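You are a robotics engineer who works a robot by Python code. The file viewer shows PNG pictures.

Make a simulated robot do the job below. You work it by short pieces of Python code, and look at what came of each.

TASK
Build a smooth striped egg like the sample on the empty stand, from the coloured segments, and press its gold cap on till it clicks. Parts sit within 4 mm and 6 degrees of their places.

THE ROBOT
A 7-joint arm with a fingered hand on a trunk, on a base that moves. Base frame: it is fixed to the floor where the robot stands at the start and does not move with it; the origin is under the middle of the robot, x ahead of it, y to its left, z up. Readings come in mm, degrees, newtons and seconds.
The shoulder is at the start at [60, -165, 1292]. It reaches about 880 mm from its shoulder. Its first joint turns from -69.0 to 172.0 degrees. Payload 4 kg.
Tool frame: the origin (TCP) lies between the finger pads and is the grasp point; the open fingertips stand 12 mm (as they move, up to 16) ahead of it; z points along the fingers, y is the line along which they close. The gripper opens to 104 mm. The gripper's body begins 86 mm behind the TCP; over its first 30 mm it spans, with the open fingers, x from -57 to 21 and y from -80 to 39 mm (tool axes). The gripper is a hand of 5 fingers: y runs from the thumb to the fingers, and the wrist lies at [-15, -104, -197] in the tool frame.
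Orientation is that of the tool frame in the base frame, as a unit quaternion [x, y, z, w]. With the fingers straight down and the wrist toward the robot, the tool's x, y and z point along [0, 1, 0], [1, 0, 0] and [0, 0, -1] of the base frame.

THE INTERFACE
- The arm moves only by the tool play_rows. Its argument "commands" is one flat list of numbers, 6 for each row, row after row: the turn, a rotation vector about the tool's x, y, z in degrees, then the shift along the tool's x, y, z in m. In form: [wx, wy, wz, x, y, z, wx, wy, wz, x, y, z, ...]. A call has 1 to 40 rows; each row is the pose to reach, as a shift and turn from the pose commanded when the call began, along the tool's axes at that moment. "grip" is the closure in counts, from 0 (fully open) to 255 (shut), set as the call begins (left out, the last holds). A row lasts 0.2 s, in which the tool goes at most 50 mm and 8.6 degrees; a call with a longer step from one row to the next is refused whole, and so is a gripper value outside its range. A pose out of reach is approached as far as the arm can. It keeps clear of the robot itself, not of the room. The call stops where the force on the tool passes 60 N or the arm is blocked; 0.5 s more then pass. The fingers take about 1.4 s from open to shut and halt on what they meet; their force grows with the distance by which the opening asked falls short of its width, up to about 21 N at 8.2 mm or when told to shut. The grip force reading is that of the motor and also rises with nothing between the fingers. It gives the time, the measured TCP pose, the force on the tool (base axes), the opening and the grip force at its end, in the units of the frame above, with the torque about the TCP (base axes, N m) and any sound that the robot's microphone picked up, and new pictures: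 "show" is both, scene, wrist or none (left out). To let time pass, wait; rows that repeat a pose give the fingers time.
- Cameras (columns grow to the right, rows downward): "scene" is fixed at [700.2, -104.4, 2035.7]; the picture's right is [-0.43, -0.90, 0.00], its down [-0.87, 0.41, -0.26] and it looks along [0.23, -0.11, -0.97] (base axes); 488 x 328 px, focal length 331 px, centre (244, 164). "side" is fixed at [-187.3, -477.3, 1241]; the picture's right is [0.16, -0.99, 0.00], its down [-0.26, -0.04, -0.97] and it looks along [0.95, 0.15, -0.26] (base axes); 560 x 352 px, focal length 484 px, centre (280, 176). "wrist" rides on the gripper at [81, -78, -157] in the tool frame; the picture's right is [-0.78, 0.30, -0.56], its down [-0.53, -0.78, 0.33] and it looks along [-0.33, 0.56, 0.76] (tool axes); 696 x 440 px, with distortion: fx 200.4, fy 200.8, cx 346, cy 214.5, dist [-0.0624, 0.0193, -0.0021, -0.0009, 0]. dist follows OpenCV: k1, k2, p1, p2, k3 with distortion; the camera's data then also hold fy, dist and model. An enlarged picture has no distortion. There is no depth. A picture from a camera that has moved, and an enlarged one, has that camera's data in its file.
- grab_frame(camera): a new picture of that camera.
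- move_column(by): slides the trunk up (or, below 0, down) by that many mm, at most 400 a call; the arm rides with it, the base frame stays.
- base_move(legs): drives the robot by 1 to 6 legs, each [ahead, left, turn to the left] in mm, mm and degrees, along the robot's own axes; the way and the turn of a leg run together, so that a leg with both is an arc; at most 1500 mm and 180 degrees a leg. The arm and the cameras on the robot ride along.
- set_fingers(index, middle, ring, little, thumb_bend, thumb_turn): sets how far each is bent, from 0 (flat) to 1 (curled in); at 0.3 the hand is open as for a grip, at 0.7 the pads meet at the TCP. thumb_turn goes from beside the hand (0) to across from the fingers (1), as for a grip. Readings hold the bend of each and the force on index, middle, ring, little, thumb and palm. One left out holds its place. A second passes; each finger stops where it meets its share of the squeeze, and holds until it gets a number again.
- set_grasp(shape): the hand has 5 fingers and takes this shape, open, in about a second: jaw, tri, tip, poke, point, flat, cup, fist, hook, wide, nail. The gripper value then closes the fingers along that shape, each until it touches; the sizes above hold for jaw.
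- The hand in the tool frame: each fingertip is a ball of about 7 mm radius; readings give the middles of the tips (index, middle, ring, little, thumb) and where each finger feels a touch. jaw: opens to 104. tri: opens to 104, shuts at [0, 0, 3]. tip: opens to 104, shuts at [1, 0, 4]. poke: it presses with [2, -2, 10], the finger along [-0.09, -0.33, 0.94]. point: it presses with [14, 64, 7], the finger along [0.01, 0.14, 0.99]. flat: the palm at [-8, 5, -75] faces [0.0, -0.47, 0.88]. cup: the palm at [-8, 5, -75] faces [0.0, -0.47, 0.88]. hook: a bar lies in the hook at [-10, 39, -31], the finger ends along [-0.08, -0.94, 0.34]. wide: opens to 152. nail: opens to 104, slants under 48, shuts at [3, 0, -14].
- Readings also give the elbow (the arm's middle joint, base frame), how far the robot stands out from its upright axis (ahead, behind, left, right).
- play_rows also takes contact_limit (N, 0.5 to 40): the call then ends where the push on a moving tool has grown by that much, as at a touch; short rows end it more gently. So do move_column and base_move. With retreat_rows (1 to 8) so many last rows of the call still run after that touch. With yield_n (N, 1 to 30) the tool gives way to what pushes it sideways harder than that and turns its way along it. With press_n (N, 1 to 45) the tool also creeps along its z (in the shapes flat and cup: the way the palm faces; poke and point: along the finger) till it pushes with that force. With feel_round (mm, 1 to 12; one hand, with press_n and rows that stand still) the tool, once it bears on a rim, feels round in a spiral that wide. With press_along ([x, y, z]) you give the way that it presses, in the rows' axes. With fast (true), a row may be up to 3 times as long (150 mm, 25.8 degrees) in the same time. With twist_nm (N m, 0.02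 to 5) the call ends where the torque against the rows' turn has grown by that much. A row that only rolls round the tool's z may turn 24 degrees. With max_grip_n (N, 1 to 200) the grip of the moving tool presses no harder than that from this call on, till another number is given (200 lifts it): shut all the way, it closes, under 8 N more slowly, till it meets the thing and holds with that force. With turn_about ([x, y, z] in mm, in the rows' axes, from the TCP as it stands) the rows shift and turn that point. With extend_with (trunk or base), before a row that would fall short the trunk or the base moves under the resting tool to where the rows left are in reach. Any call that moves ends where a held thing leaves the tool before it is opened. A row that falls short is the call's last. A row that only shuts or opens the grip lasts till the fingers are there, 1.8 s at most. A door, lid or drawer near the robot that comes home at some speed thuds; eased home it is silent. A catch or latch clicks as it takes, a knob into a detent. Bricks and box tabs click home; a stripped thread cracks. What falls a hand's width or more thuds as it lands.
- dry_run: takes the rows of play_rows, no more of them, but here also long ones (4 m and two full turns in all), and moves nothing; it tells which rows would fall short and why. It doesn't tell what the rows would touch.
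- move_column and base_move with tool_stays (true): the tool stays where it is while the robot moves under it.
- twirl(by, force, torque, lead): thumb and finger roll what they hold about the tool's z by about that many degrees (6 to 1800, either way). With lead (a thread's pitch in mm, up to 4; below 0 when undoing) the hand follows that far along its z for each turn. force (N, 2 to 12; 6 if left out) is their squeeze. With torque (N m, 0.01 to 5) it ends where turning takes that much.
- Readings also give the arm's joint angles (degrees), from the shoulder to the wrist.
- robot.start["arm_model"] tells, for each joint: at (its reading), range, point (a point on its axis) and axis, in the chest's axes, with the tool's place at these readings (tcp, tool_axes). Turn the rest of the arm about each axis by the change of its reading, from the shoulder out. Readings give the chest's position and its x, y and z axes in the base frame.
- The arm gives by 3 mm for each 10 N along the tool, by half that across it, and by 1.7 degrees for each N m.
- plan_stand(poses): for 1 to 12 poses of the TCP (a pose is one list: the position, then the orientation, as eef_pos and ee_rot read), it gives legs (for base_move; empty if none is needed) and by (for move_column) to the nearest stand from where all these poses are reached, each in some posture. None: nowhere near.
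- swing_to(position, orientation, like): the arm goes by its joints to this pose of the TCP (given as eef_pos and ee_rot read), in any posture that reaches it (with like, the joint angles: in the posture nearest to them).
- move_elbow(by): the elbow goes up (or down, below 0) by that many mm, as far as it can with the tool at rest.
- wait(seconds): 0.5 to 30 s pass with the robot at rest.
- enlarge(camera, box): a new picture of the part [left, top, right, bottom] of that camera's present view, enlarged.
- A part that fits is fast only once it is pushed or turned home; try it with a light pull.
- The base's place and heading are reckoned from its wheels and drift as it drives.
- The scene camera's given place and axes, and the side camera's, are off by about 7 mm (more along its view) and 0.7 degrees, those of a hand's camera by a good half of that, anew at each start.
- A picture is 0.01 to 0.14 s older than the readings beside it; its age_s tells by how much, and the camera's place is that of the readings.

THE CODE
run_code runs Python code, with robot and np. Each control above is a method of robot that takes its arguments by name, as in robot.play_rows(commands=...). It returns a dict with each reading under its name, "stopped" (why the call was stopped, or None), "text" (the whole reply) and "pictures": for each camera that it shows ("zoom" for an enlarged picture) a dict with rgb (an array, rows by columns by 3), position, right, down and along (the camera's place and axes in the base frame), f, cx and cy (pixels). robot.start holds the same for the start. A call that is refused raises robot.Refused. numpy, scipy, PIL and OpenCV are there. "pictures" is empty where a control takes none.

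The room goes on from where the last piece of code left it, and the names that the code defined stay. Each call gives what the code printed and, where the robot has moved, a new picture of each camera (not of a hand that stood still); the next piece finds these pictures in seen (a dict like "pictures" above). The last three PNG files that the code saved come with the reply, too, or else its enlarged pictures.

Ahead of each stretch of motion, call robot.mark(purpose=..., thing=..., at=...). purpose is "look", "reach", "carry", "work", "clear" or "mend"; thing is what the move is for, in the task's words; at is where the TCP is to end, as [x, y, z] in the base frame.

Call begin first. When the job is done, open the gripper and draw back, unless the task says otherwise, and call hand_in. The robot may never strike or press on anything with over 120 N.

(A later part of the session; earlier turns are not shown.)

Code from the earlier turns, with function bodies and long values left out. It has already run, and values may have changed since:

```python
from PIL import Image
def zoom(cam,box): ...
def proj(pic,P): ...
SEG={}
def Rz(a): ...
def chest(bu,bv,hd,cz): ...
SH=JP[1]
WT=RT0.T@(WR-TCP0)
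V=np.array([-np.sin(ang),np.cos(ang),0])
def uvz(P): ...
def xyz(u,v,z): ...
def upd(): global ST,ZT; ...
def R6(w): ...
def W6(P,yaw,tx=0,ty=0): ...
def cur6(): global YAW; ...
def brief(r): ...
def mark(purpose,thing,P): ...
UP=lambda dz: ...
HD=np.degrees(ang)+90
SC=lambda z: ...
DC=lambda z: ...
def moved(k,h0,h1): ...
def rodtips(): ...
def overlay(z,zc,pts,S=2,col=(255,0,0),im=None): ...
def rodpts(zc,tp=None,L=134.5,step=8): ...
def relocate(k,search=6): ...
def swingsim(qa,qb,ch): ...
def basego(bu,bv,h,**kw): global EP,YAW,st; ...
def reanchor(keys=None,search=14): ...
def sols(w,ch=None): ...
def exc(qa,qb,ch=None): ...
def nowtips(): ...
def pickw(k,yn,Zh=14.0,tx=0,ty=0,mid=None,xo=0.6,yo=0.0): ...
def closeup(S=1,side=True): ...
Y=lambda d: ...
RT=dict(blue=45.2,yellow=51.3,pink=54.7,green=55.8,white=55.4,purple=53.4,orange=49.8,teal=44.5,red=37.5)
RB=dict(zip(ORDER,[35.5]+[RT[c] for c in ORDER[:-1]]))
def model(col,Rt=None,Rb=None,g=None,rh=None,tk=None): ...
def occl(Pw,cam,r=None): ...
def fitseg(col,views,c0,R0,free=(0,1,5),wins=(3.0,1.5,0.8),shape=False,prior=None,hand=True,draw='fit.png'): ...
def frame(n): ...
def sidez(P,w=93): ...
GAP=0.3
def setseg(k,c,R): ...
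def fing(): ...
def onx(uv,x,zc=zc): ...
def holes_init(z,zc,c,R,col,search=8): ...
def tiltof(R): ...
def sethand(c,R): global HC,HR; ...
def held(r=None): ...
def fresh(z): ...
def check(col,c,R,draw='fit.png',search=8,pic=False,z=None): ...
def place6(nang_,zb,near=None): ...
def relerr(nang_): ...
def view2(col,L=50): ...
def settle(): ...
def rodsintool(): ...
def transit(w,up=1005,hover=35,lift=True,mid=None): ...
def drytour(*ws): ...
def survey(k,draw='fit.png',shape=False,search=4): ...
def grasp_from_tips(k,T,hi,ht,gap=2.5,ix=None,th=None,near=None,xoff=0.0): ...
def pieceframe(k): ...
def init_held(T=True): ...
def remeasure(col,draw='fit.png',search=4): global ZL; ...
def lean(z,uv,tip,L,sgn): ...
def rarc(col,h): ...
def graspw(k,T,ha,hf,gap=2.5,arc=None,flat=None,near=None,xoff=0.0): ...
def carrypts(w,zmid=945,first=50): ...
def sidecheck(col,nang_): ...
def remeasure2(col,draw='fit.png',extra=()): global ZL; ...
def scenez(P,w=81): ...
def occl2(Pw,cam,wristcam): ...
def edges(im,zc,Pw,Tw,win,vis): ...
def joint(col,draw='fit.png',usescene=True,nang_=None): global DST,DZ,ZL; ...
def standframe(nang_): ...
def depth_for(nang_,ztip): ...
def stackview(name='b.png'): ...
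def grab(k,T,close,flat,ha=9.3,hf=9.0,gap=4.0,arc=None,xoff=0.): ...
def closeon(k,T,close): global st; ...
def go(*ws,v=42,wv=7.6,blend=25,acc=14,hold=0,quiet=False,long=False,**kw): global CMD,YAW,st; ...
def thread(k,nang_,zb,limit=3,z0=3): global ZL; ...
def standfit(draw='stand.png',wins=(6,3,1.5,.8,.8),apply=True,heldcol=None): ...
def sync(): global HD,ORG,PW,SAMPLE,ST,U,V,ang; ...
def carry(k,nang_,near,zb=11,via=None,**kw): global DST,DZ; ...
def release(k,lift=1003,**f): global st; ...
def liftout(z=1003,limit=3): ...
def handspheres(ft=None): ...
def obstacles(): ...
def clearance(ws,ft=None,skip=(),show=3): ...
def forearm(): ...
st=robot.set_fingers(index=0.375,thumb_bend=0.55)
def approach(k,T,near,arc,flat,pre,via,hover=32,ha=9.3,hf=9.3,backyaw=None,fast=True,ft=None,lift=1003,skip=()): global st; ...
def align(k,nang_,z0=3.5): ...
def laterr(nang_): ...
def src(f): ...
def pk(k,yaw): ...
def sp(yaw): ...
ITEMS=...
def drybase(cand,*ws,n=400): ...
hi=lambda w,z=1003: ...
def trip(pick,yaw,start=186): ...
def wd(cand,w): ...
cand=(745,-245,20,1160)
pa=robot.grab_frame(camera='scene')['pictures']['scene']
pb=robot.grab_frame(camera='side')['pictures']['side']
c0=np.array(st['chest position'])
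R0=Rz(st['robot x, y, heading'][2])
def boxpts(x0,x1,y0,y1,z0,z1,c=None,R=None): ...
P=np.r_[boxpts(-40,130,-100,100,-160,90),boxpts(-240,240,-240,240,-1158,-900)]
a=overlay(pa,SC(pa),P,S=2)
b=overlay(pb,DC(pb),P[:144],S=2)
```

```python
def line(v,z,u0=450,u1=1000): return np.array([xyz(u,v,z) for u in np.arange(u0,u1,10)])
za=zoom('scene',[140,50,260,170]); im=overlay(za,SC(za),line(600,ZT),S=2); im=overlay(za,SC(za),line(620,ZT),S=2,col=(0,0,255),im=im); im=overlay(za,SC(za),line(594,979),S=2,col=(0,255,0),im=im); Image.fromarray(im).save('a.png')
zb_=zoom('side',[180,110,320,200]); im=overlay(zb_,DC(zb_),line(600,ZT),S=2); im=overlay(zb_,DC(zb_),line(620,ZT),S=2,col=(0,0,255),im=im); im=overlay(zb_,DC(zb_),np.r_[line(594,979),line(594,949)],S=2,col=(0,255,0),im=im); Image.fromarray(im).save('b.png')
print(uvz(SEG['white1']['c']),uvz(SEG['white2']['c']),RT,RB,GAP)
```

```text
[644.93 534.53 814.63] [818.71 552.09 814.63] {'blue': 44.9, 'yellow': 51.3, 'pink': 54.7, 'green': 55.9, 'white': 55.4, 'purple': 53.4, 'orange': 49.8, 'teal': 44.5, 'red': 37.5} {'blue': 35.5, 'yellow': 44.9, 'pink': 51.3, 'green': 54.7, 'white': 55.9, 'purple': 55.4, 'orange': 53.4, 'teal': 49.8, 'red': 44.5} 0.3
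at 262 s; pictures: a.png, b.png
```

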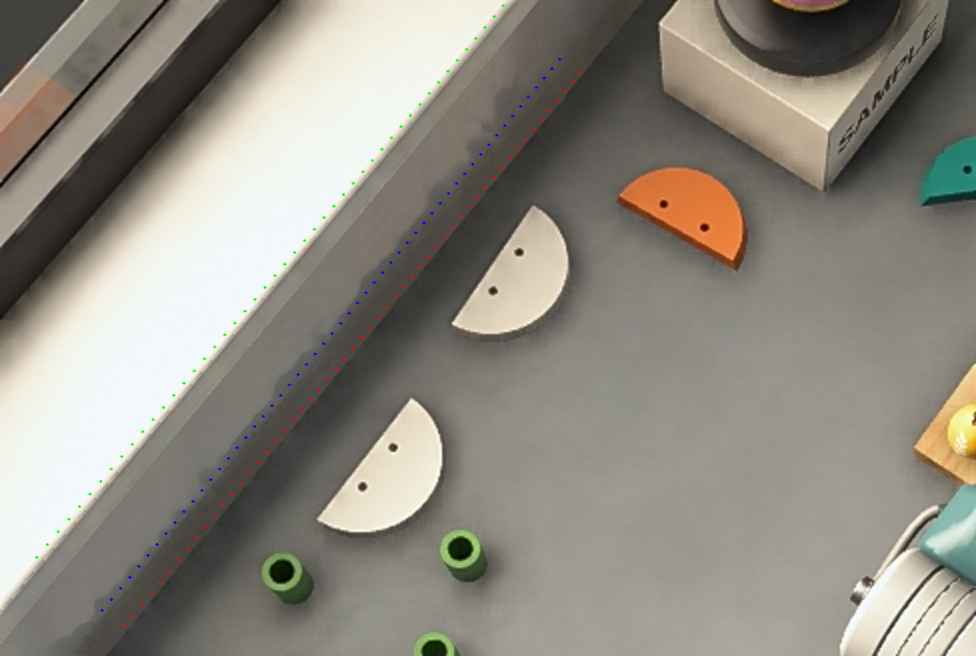

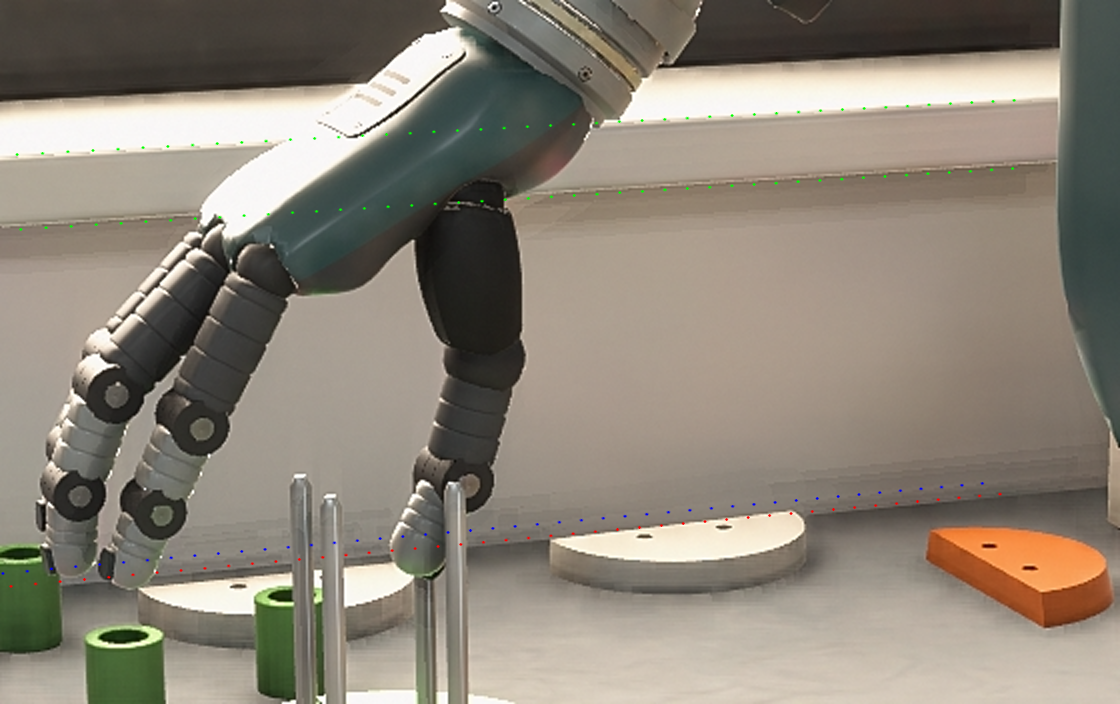

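```python
liftout(); 
mark('reach','white segment',SEG['white1']['c'])
basego(732,-245,27,tool_stays=True); CMD=None; settle(); brief(st)
print(uvz(st['chest position']))
```

```text
t 269.0 stopped None uvz [ 567.39   86.06 1005.3 ] yaw/tilt [184.69  -2.25  -0.1 ] F [-0.1, -0.1, -0.6] T [0.0, 0.0, -0.03] w 66.8 ff [0.0, 0.1, 0.0, 0.1, 0.0, 0.1] q [ 98.  53. -90. 136.  85. -54.  19.] elbow [ 985.  198. 1192.]
base [ 735.35 -240.54    0.  ] 27.04831042970492
t 269.0 stopped None uvz [ 569.96   88.12 1003.63] yaw/tilt [184.61  -2.21  -0.02] F [-0.1, -0.1, -0.6] T [0.0, 0.0, -0.03] w 66.8 ff [0.0, 0.1, 0.0, 0.1, 0.0, 0.1] q [ 98.  53. -90. 136.  85. -54.  19.] elbow [ 985.  198. 1192.]
[ 734.32 -239.72 1161.1 ]
at 269 s; pictures: scene, wrist, side
```

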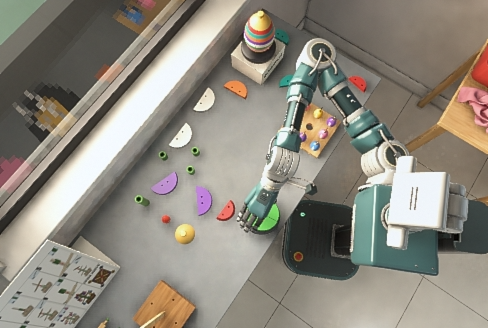

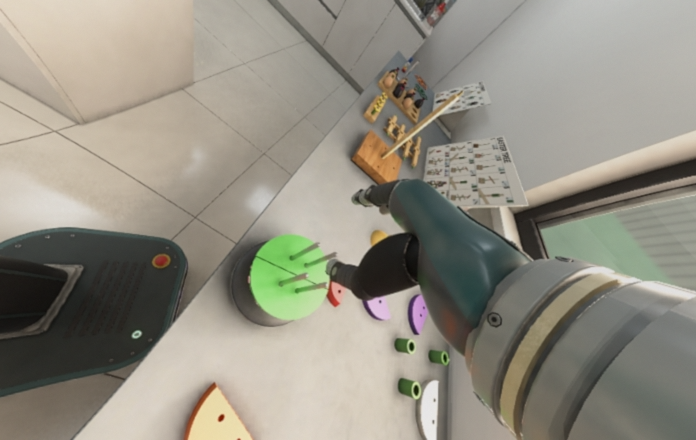

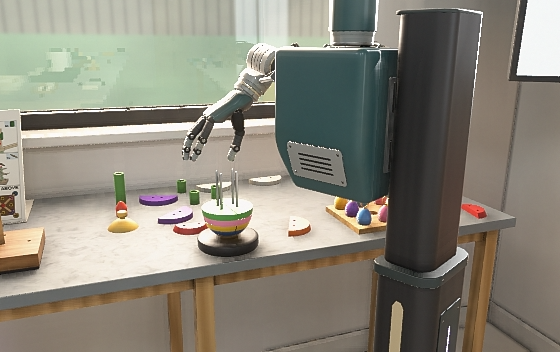

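```python
b0=reanchor()
ftW=np.array([[6,29,4],[-11,42,4],[-28,43,1],[-43,42,-15],[1.3,-50,3]],float)
w,free=graspw('white2',False,9.3,9.3,arc=(1.3,-50,3),flat=(6,19,4),near=95,gap=3.5); print(uvz(w[:3]),w[3:])
hov=w+UP(45); hov[:3]-=V*25
ws=[W6(xyz(660,250,1000),150),W6(xyz(785,450,930),105),hov]
print(clearance([cur6(),*ws,w+UP(14),w],ft=ftW,show=5))
r=drytour(*ws,w,hov,W6(xyz(750,400,960),95),hi(sp(96)),sp(96))
```

```text
drift [ 0.32 -0.26  0.02] inliers 5 of 5
[824.75 536.21 813.65] [90.89 -0.83  0.  ]
clearance [('wall', 8), ('rods', 20), ('sill', 27), ('egg', 82), ('window', 103)]
8.076655258223582
every row is in reach
at 269 s; pictures: scene, wrist, side, 707_zoom.png, 708_zoom.png, 709_zoom.png
```

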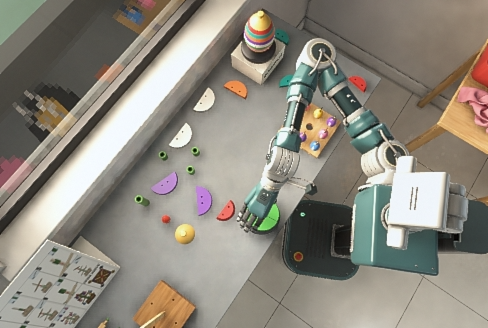

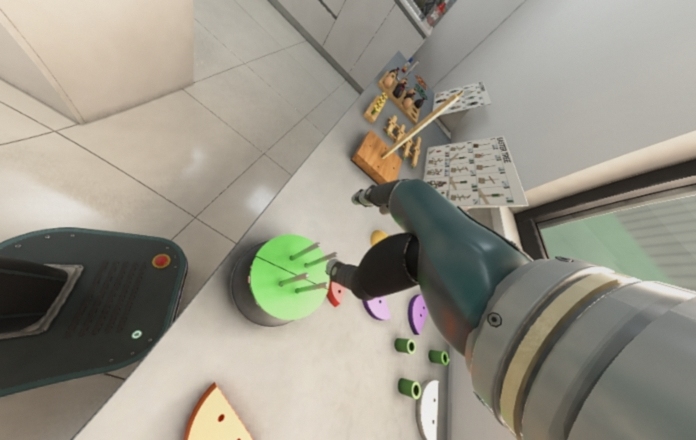

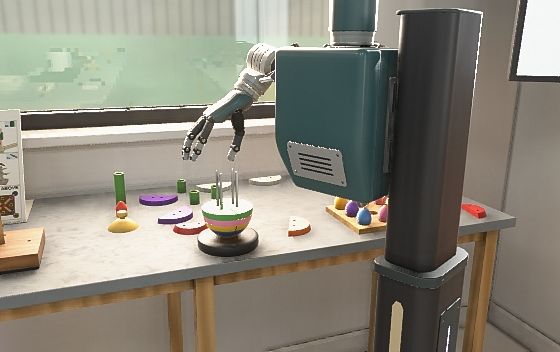

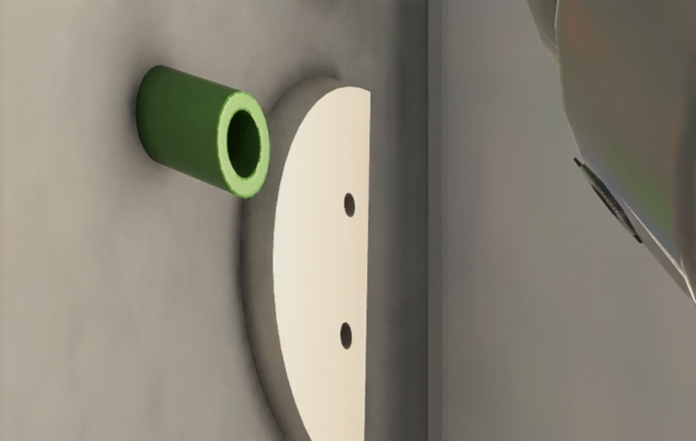

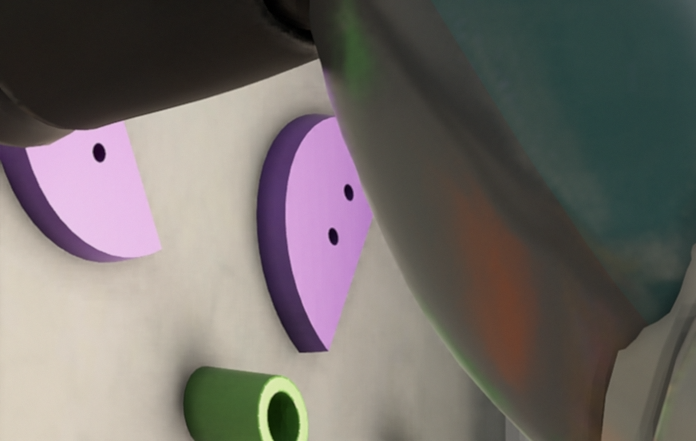

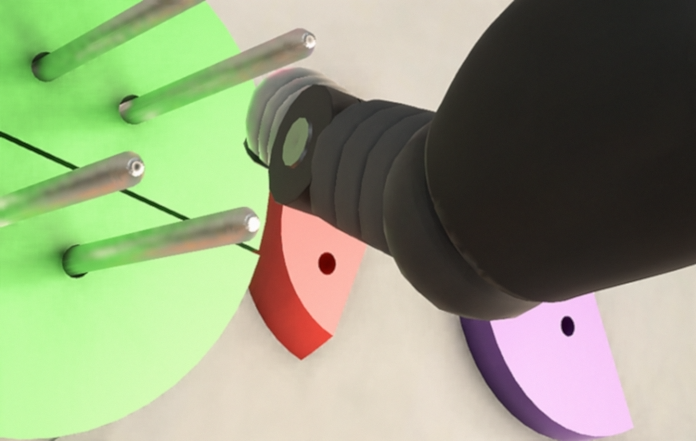

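```python
mark('reach','white segment',w)
st=robot.set_fingers(index=0.535,middle=0.44,ring=0.44,little=0.44,thumb_bend=0.385)
go(*ws,blend=35,long=True); settle(); forearm(); fing(); print(st['fingertips'])
b1=reanchor(); survey('white2',shape=True); standfit(draw=None)
```

```text
t 274.5 stopped None uvz [825.51 512.76 860.2 ] yaw/tilt [90.89 -0.94 -0.26] F [0.5, 0.2, -0.7] T [0.01, 0.01, -0.02] w 63.4 ff [0.1, 0.1, 0.0, 0.0, 0.1, 0.0] q [ 83.  64. -98.  81.  56. -51.  60.] elbow [1041.  168. 1140.]
    ["joints allow a turn about the tool's z of: [100.0, -90.0]"]
forearm to rods, sample [398.] [179.] elbow [1041.  168. 1140.]
274.5 bend [0.53, 0.44, 0.44, 0.44, 0.37, 0.99] ix [6.5, 28.7, 3.2] th [-0.1, -49.3, 2.4] ff [0.1, 0.1, 0.0, 0.0, 0.1, 0.0] 0.0 None
[[6.5, 28.7, 3.2], [-10.6, 40.6, 4.2], [-26.3, 42.4, 0.5], [-42.8, 43.4, -12.8], [-0.1, -49.3, 2.4]]
drift [-0.48 -0.14  0.02] inliers 6 of 6
shape [ 0.01 -1.04] z -0.08
white2 n 161 med 0.12 inl 0.89 moved by [-0.   0.1 -0.1] 0.0 top h 13.9
stand moved (u,v,deg) [ 0.1   0.01 -0.2 ] sd [0.1  0.06 0.21] pts [230, 165] inl 0.79
at 275 s; pictures: scene, wrist, side, fit.png
```

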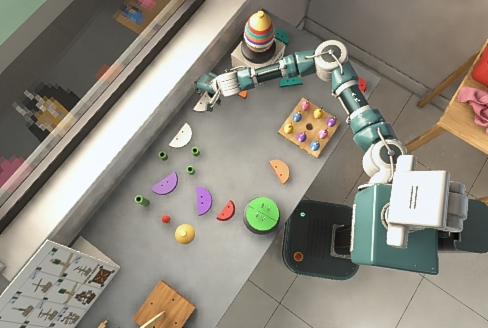

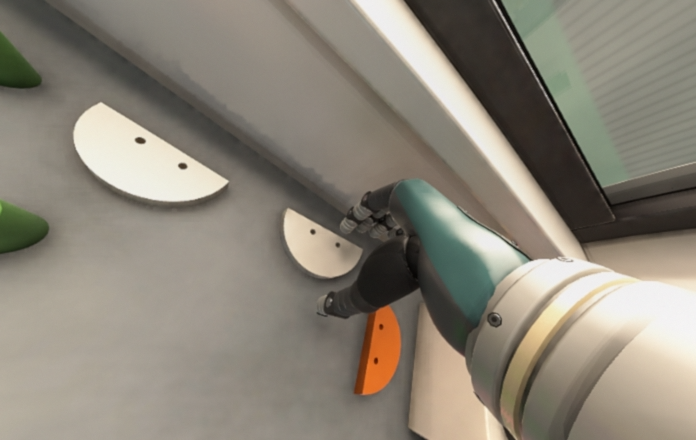

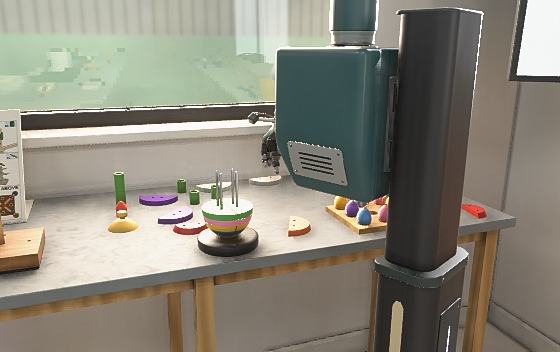

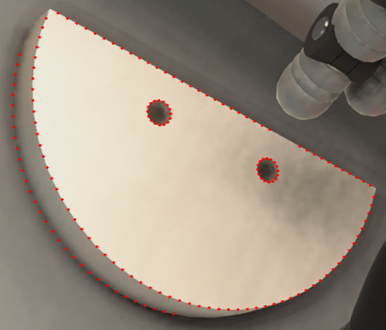

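```python
grab('white2',False,dict(index=0.70),flat=(6.2,19,3.5),ha=9.6,hf=9.6)
```

```text
[824.58 535.01 813.42] [89.51 -0.92  0.  ] room at the flat face 5.0
err [ 0.9  2.9  0.6  0.1 -0.   0.2] elbow [1015.  184. 1118.]
white2 n 121 med 0.18 inl 0.91 moved by [1.7 2.  0.5] 0.06 top h 14.5
tips in piece frame [[0.7, -11.6, -3.9], [-17.5, -21.9, -4.8], [-33.3, -22.2, -1.1], [-49.8, -21.4, 12.2], [1.2, 66.7, -4.4]]
277.5 bend [0.61, 0.44, 0.44, 0.44, 0.39, 0.99] ix [6.3, 14.6, 6.1] th [-0.8, -51.1, 1.9] ff [4.1, 0.1, 0.0, 0.1, 4.1, 0.1] 3.9 [[5.9, 8.7, 6.3], None, None, None, [-1.2, -45.4, 2.4]]
n 115 med 0.12 inl 0.94 arc up / roll [ 1.  -0.6] top h 13.9 tips in piece frame [[2.0, -2.0, -6.0], [1.1, 64.1, -4.1]]
slip [-1.89 -3.04  0.58] [ 0.98  0.61 -0.71]
at 278 s; pictures: scene, wrist, side, fit.png
```

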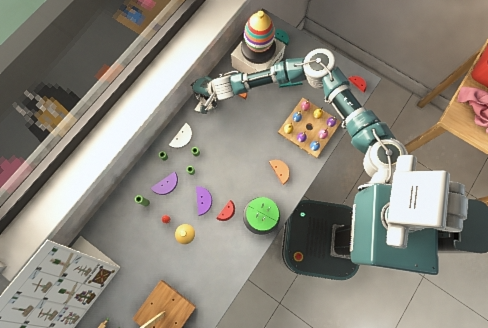

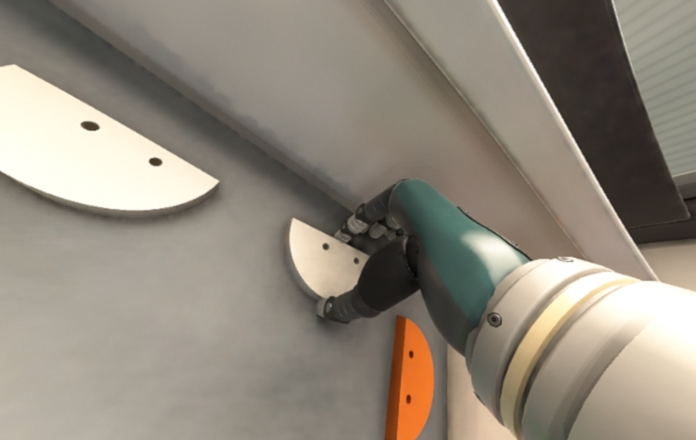

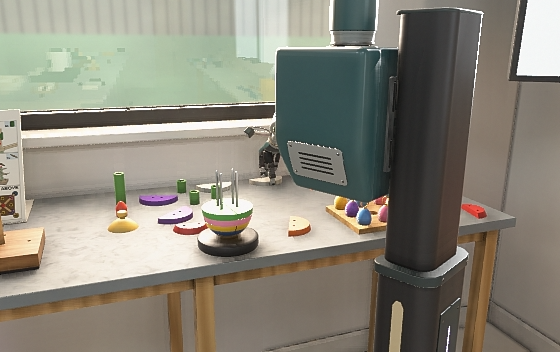

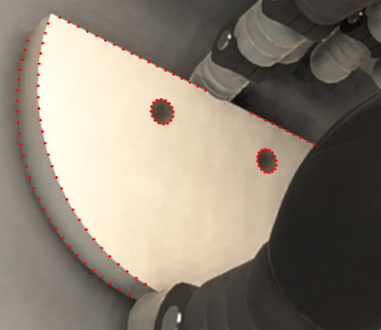

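```python
fing()
carry('white2',-90,96,via=[W6(xyz(775,445,915),91),W6(xyz(640,210,1005),92)],first=35)
```

```text
277.5 bend [0.61, 0.44, 0.44, 0.44, 0.39, 0.99] ix [6.3, 14.6, 6.1] th [-0.8, -51.1, 1.9] ff [4.1, 0.1, 0.0, 0.1, 4.1, 0.1] 3.9 [[5.9, 8.7, 6.3], None, None, None, [-1.2, -45.4, 2.4]]
every row is in reach
t 282.4 stopped None uvz [578.58  72.26 996.9 ] yaw/tilt [90.72 -1.86  0.67] F [0.2, 0.3, -0.6] T [0.01, -0.01, 0.0] w 50.9 ff [4.7, 0.0, 0.0, 0.0, 4.6, 0.0] q [ 118.   17. -104.  139.   81.  -98.  146.] elbow [ 789.  183. 1314.]
    ['mean force: [-0.08, 0.31, -0.44]', 'touch: [[7.0, 9.7, 5.8], -, -, -, [-1.7, -43.6, 2.0]]', "joints allow a turn about the tool's z of: [90.0, -10.0]"]
282.4 bend [0.61, 0.44, 0.44, 0.44, 0.38, 1.0] ix [6.4, 15.1, 6.5] th [-1.6, -50.3, 3.0] ff [4.7, 0.0, 0.0, 0.0, 4.6, 0.0] 4.9 [[7.0, 9.7, 5.8], None, None, None, [-1.7, -43.6, 2.0]]
pts [114, 136, 58] 0 inl 0.97 arm offset [ 0.74 -0.61  0.14] sd [0.18 0.11 0.28] slip [ 1.25 -0.18 -0.16] [ 0.16 -1.92  2.73]
rel. to stand (chord, n, underside over tips) [0.92 1.4  9.47] rot [ 0.18 -1.69  2.68]
at 282 s; pictures: scene, wrist, side, fit.png
```

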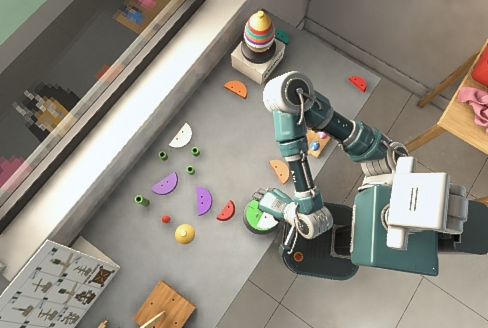

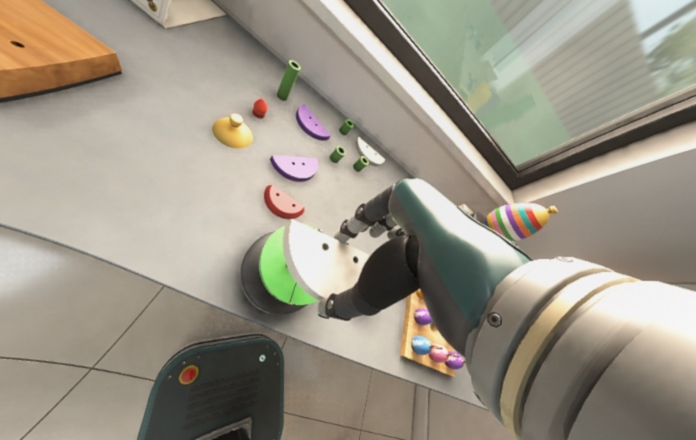

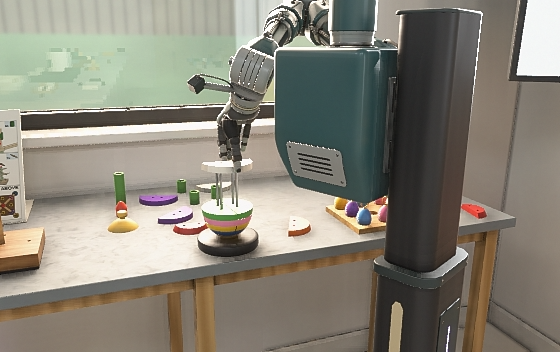

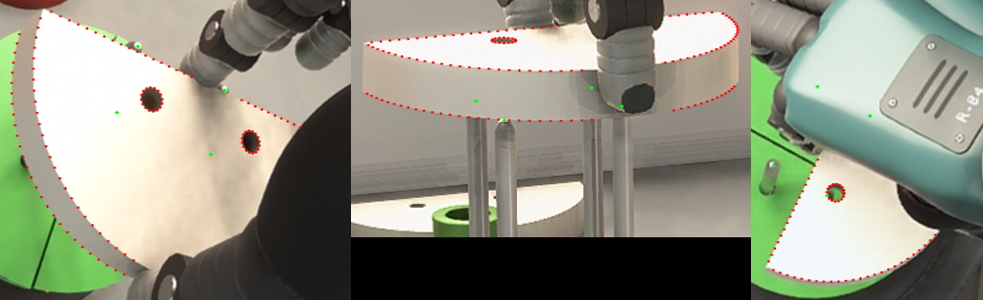

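```python
zb=max(depth_for(-90,-64),-77); print(zb); r=drytour(place6(-90,3.5),place6(-90,zb)); assert 'every row' in r['text']
align('white2',-90); fing(); print(laterr(-90))
```

```text
-77
every row is in reach
pts [115, 139, 57] 0 inl 0.99 arm offset [0.05 0.79 0.99] sd [0.19 0.11 0.29] slip [-0.07 -0.02 -0.1 ] [ 0.    0.04 -0.08]
rel. to stand (chord, n, underside over tips) [-0.08 -0.29  4.03] rot [-0.06 -0.03 -0.02]
283.2 bend [0.61, 0.44, 0.44, 0.44, 0.38, 1.0] ix [6.4, 15.1, 6.5] th [-1.6, -50.3, 3.0] ff [4.7, 0.1, 0.1, 0.0, 4.7, 0.1] 4.9 [[6.8, 10.4, 5.9], None, None, None, [-1.8, -44.0, 2.1]]
0.2975706219399227
at 283 s; pictures: scene, wrist, side, 747_zoom.png, 748_zoom.png, 749_zoom.png
```

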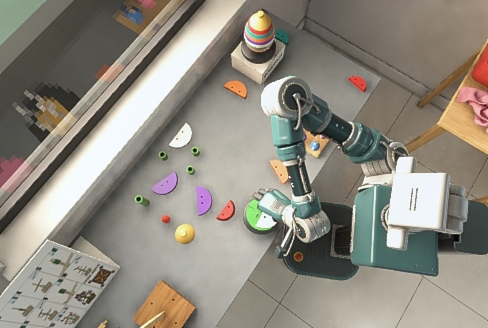

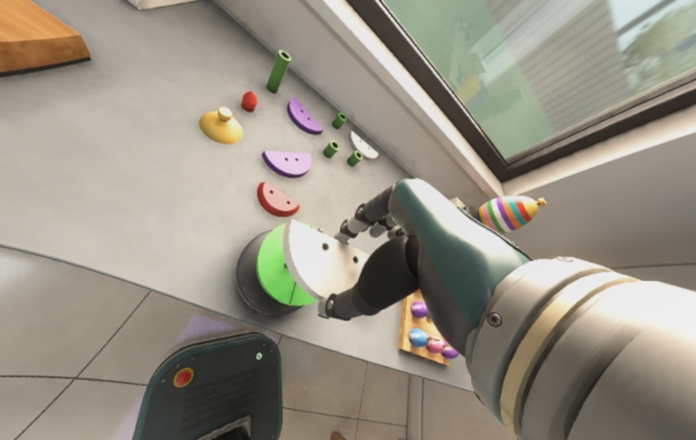

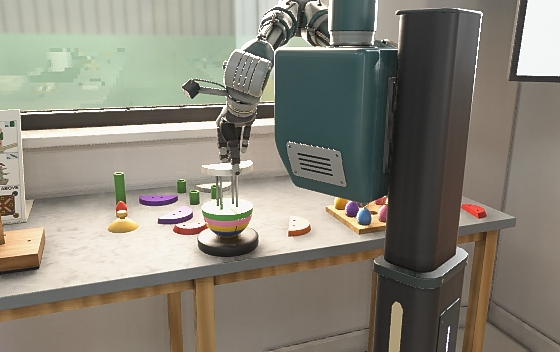

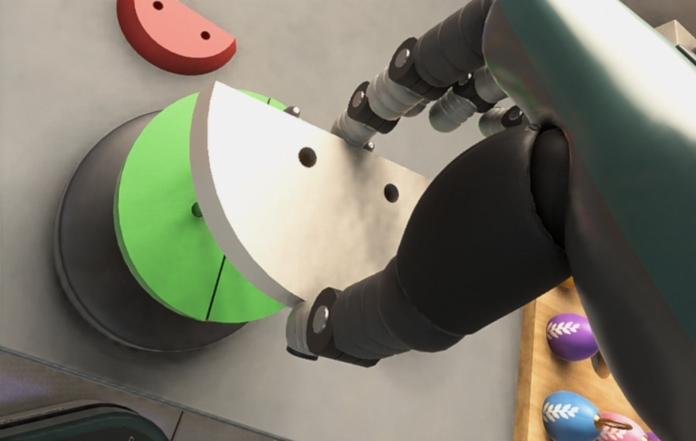

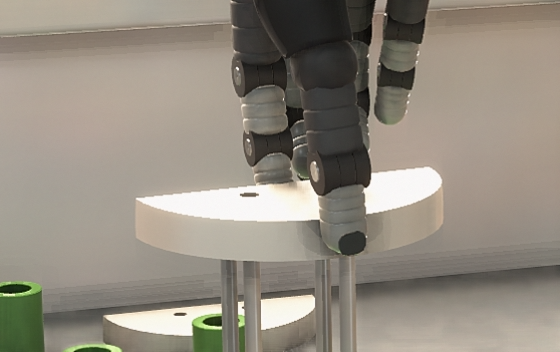

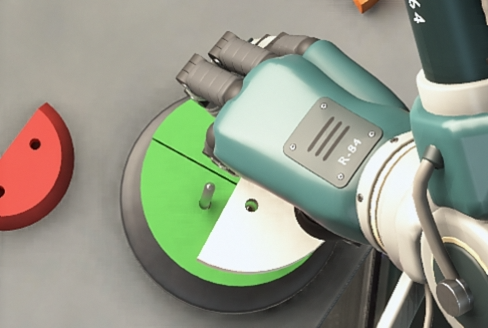

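```python
thread('white2',-90,-72,limit=2.5,z0=2)
```

```text
t 286.8 stopped None uvz [577.06  73.83 915.3 ] yaw/tilt [88.2  -2.28 -0.9 ] F [-1.0, -0.8, -0.9] T [0.02, -0.04, -0.05] w 50.9 ff [4.7, 0.1, 0.1, 0.0, 4.5, 0.0] q [ 109.   10. -116.  137.   71.  -97.  155.] elbow [ 741.  191. 1266.]
    ['touch: [[7.2, 10.4, 6.8], -, -, -, [-1.1, -44.0, 2.0]]', "joints allow a turn about the tool's z of: [20.0, -20.0]"]
286.8 bend [0.61, 0.44, 0.44, 0.44, 0.38, 1.0] ix [6.4, 15.1, 6.5] th [-1.6, -50.3, 3.0] ff [4.7, 0.1, 0.1, 0.0, 4.5, 0.0] 4.9 [[7.2, 10.4, 6.8], None, None, None, [-1.1, -44.0, 2.0]]
rel. to stand (chord, n, underside over tips) [ -1.04  -0.46 -72.97] rot [ 0.04 -0.13 -0.08]
rod tips in tool [[25.0, 24.0, -58.0], [22.0, 0.0, -59.0], [-11.0, 29.0, -57.0], [-14.0, 5.0, -58.0]]
at 287 s; pictures: scene, wrist, side, b.png
```

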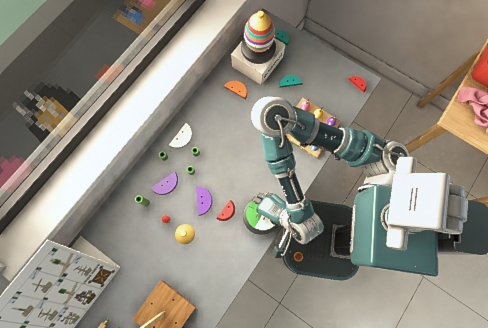

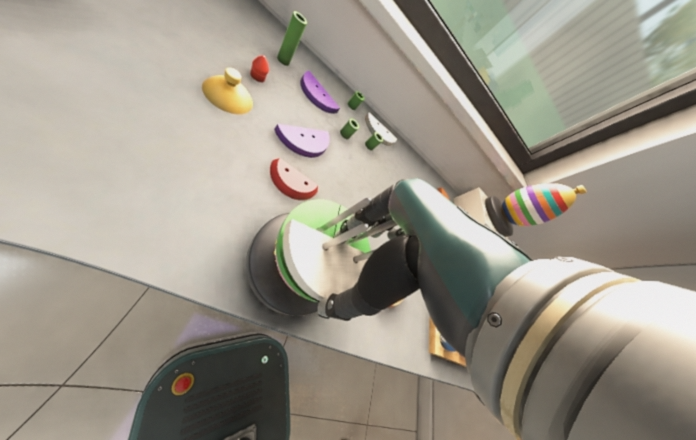

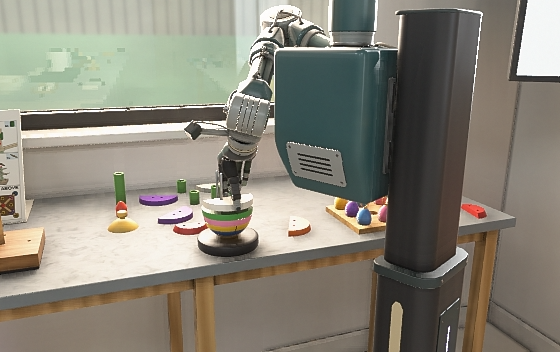

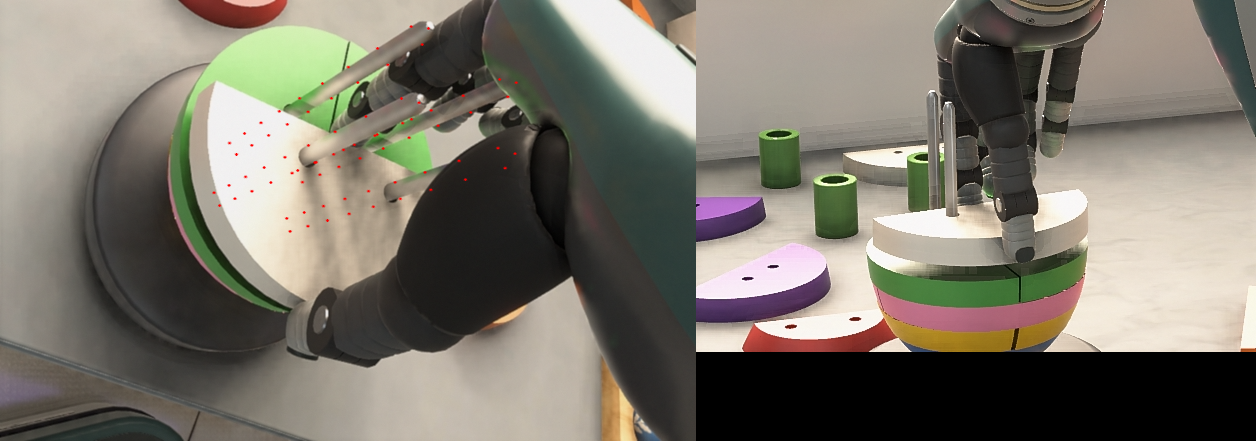

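```python
release('white2',index=0.535,thumb_bend=0.32,middle=0.37,ring=0.37,little=0.37)
settle(); a=cur6(); a[2]=1003
w,free=graspw('white1',False,9.6,9.6,arc=(0,-49.5,2.4),flat=(6.3,16,5),near=91,gap=3.5); print(uvz(w[:3]),w[3:])
hov=w+UP(42); hov[:3]-=V*12
ws=[W6(xyz(610,270,1000),88),W6(xyz(642,465,925),w[3]),hov]
print(clearance([a,*ws,w+UP(14),w],show=5))
viaW=[W6(xyz(635,440,930),100),W6(xyz(590,330,990),145),W6(xyz(540,190,1005),222)]
r=drytour(a,*ws,w,hov,*viaW,hi(sp(276)),sp(276))
```

```text
288.1 bend [0.53, 0.37, 0.37, 0.37, 0.33, 1.0] ix [6.2, 28.5, 3.6] th [-4.1, -57.0, 1.8] ff [0.0, 0.0, 0.1, 0.0, 0.1, 0.0] 0.1 None
[] [0.1, -0.5, 1.2]
[649.98 517.71 814.59] [85.65 -2.27  0.  ]
clearance [('tc', 8), ('rods', 18), ('wall', 25), ('sill', 42), ('tb', 76)]
8.004192754277998
every row is in reach
at 288 s; pictures: scene, wrist, side, b.png
```

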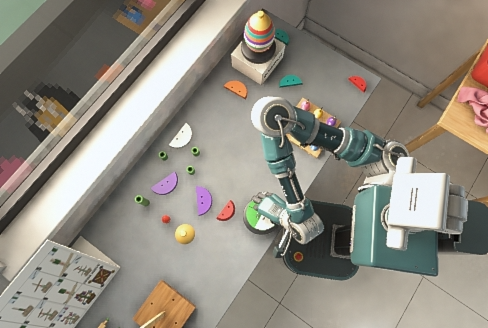

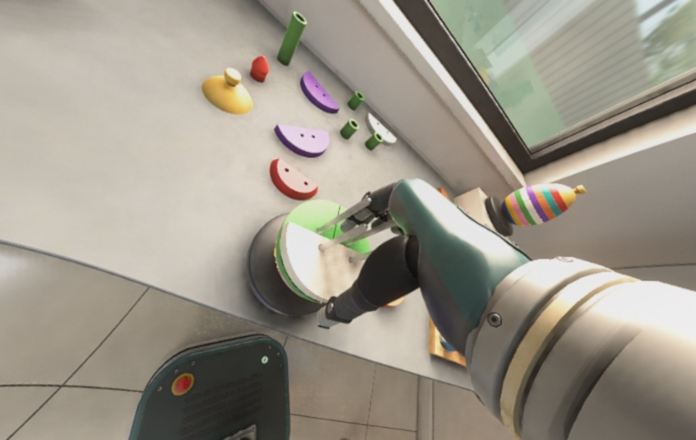

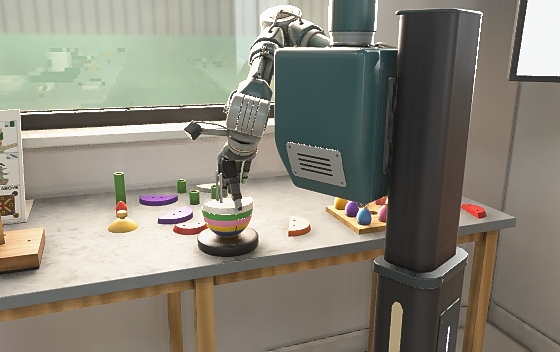

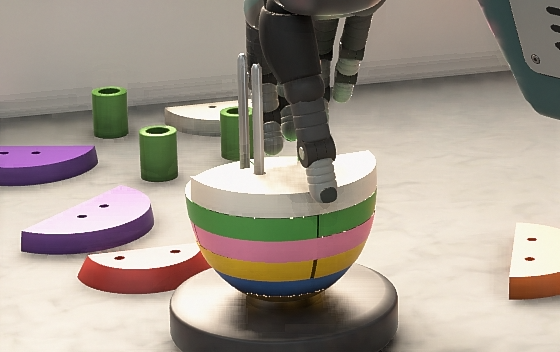

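```python
go(a,v=22,acc=8,quiet=True); assert not st['stopped']
mark('reach','white segment',w); st=robot.set_fingers(thumb_bend=0.385)
hov=w+UP(40); hov[:3]-=V*5; ws[-1]=hov
go(*ws,blend=35,long=True); settle(); forearm(); fing(); print(st['fingertips'])
standfit(draw=None); survey('white1',shape=True)
```

```text
t 295.2 stopped None uvz [648.39 513.03 854.5 ] yaw/tilt [85.53 -2.38 -0.12] F [-0.9, 0.5, -0.3] T [0.01, 0.0, -0.02] w 63.4 ff [0.0, 0.1, 0.1, 0.0, 0.0, 0.0] q [  95.   37. -120.   72.   59.  -55.   85.] elbow [ 890.  224. 1176.]
    ["joints allow a turn about the tool's z of: [70.0, -40.0]"]
forearm to rods, sample [298.] [281.] elbow [ 890.  224. 1176.]
295.2 bend [0.53, 0.37, 0.37, 0.37, 0.37, 1.0] ix [6.2, 28.5, 3.6] th [-1.5, -48.7, 2.9] ff [0.0, 0.1, 0.1, 0.0, 0.0, 0.0] 0.1 None
[[6.2, 28.5, 3.6], [-11.3, 49.8, 3.9], [-28.8, 50.6, -0.1], [-42.9, 50.7, -16.0], [-1.5, -48.7, 2.9]]
stand moved (u,v,deg) [-0.19 -0.02 -0.04] sd [0.1  0.07 0.24] pts [228, 158] inl 0.65
shape [ 0.05 -0.86] z 1.15
white1 n 141 med 0.15 inl 0.89 moved by [0.2 0.7 1.3] -0.0 top h 15.3
at 295 s; pictures: scene, wrist, side, fit.png
```

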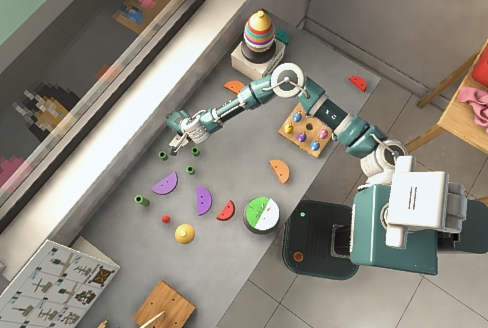

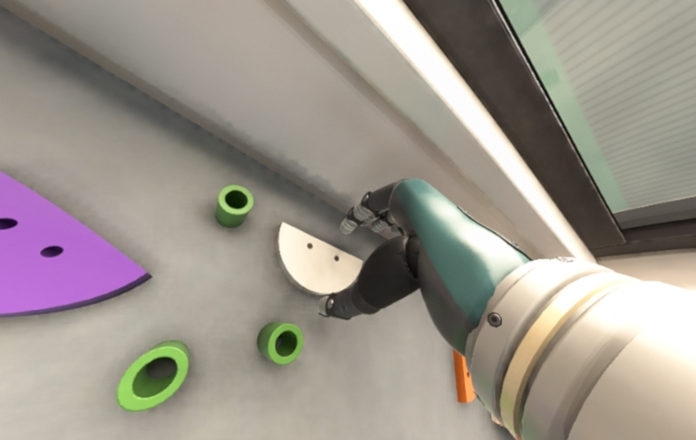

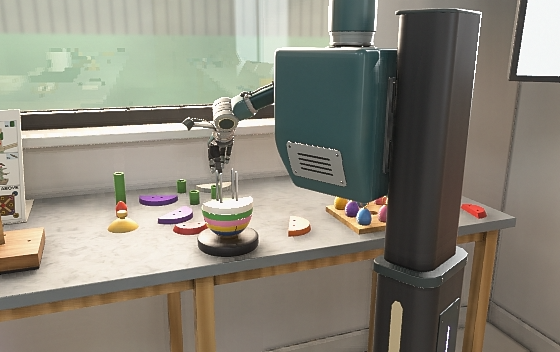

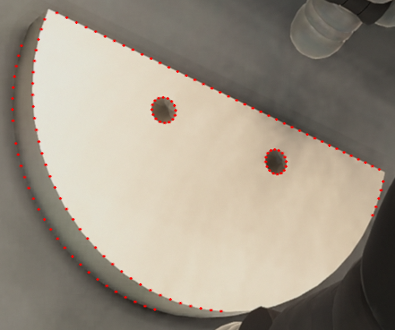

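```python
grab('white1',False,dict(index=0.715),flat=(6.3,17,5),ha=9.5,hf=9.5)
```

```text
[649.   517.01 815.89] [84.24 -1.83  0.  ] room at the flat face 4.3
err [ 1.8  0.2  0.7  0.4 -0.2 -0. ] elbow [ 881.  225. 1159.]
white1 n 124 med 0.15 inl 0.9 moved by [ 0.5  0.2 -0.8] 0.06 top h 14.5
tips in piece frame [[-2.0, -12.1, -1.1], [-21.7, -31.3, -0.7], [-39.2, -30.0, 3.4], [-53.2, -27.9, 19.3], [-1.0, 65.5, -3.1]]
298.5 bend [0.66, 0.37, 0.37, 0.37, 0.38, 0.99] ix [6.1, 11.7, 3.6] th [-1.4, -54.5, 2.5] ff [5.9, 0.0, 0.0, 0.0, 5.8, 0.0] 5.6 [[6.7, 5.8, 3.4], None, None, None, [-1.8, -48.7, 1.9]]
n 115 med 0.11 inl 0.94 arc up / roll [-1.7 -0.4] top h 15.1 tips in piece frame [[0.1, -2.3, -2.8], [-0.5, 64.3, -2.1]]
slip [-0.07 -2.62 -0.62] [-1.68  0.36 -0.53]
at 299 s; pictures: scene, wrist, side, fit.png
```

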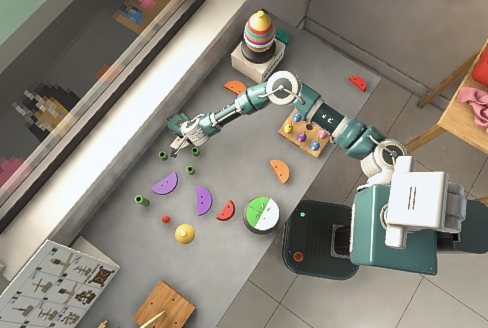

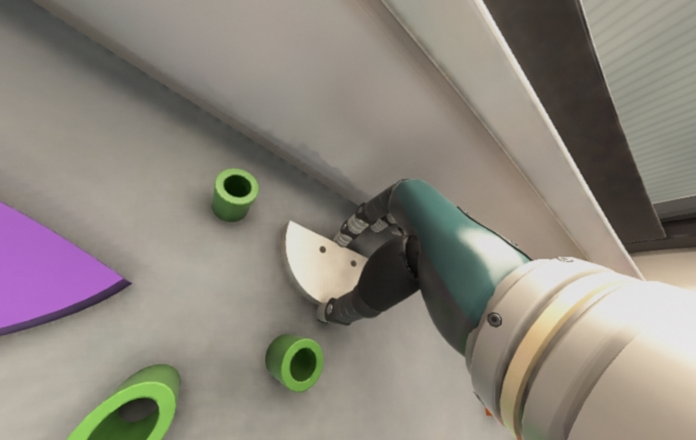

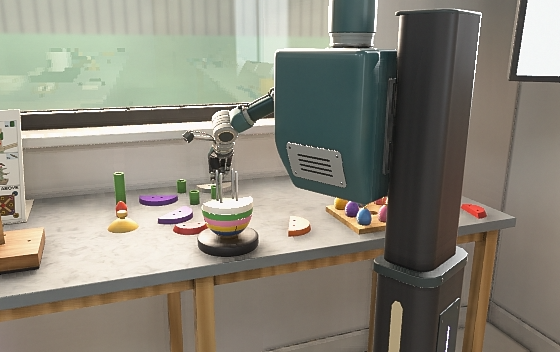

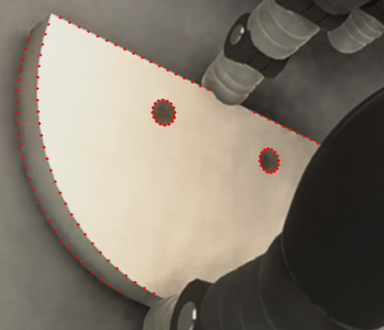

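```python
viaW=[W6(xyz(635,440,930),100),W6(xyz(590,330,990),145),W6(xyz(540,190,1008),222)]
print(clearance([cur6(),cur6()+UP(55),*viaW,place6(90,21,near=276)],show=4))
carry('white1',90,276,via=viaW,first=55)
```

```text
clearance [('tc', 14), ('wall', 24), ('rods', 25), ('sill', 28)]
14.487375520013003
every row is in reach
t 305.3 stopped None uvz [566.59  94.8  999.2 ] yaw/tilt [270.21  -0.31  -0.08] F [-0.5, 0.1, 0.1] T [0.02, -0.02, 0.01] w 49.6 ff [10.1, 0.0, 0.0, 0.1, 10.0, 0.0] q [ 98.  33. -93. 105. 133. -85. -84.] elbow [ 871.  224. 1199.]
    ['mean force: [0.32, -0.25, -0.43]', 'touch: [[6.2, 8.4, 4.8], -, -, -, [0.1, -45.7, 2.6]]', "joints allow a turn about the tool's z of: [270.0, -110.0]"]
305.3 bend [0.65, 0.37, 0.37, 0.37, 0.36, 0.99] ix [5.8, 12.9, 5.0] th [-2.2, -50.7, 3.1] ff [10.1, 0.0, 0.0, 0.1, 10.0, 0.0] 10.1 [[6.2, 8.4, 4.8], None, None, None, [0.1, -45.7, 2.6]]
pts [97, 92, 30] 0 inl 0.95 arm offset [-0.09 -2.97  0.11] sd [0.24 0.16 0.31] slip [ 0.53 -2.31  0.23] [-0.21 -1.22 -0.55]
rel. to stand (chord, n, underside over tips) [-0.57  1.5  11.  ] rot [-0.27 -1.1  -0.42]
at 305 s; pictures: scene, wrist, side, fit.png
```

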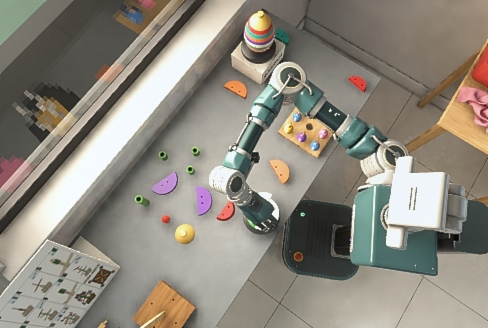

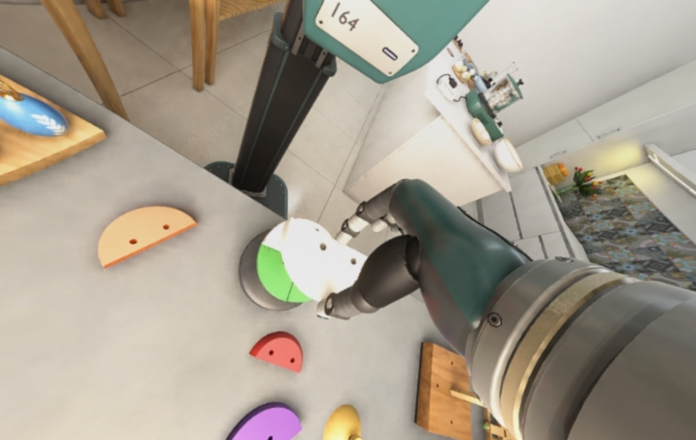

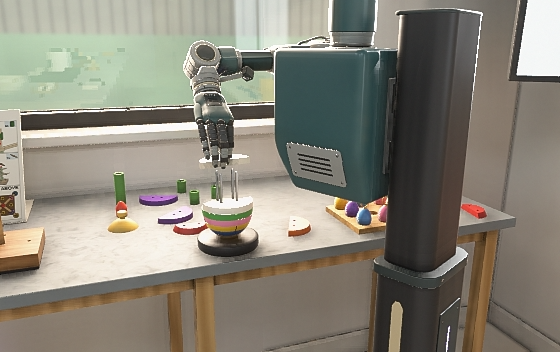

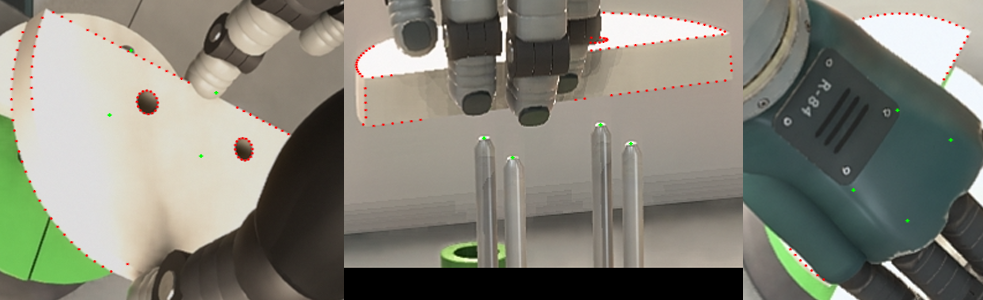

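```python
align('white1',90); e=laterr(90); print(e)
if e<1.3: thread('white1',90,-61,limit=2.5,z0=2)
```

```text
pts [97, 94, 29] 0 inl 0.94 arm offset [ 0.91 -2.    0.9 ] sd [0.26 0.15 0.31] slip [-0.03 -0.02 -0.04] [-0.22 -0.01  0.02]
rel. to stand (chord, n, underside over tips) [0.23 0.2  3.36] rot [-0.22 -0.06 -0.03]
0.3011645638686548
t 310.0 stopped None uvz [566.83  93.4  925.9 ] yaw/tilt [270.72  -0.07  -1.28] F [0.1, -0.9, -0.2] T [0.0, 0.0, 0.01] w 49.6 ff [10.1, 0.0, 0.0, 0.0, 10.0, 0.0] q [ 91.  34. -97. 106. 126. -79. -88.] elbow [ 871.  225. 1160.]
    ['touch: [[5.9, 9.1, 4.8], -, -, -, [0.6, -45.8, 2.9]]', "joints allow a turn about the tool's z of: [210.0, -120.0]"]
310.0 bend [0.65, 0.37, 0.37, 0.37, 0.36, 0.99] ix [5.8, 12.9, 5.0] th [-1.8, -51.1, 2.9] ff [10.1, 0.0, 0.0, 0.0, 10.0, 0.0] 10.0 [[5.9, 9.1, 4.8], None, None, None, [0.6, -45.8, 2.9]]
rel. to stand (chord, n, underside over tips) [ -0.73  -0.46 -62.57] rot [0.03 0.02 0.01]
rod tips in tool [[-13.0, 1.0, -47.0], [-11.0, 25.0, -47.0], [23.0, -2.0, -47.0], [25.0, 21.0, -48.0]]
at 310 s; pictures: scene, wrist, side, b.png
```

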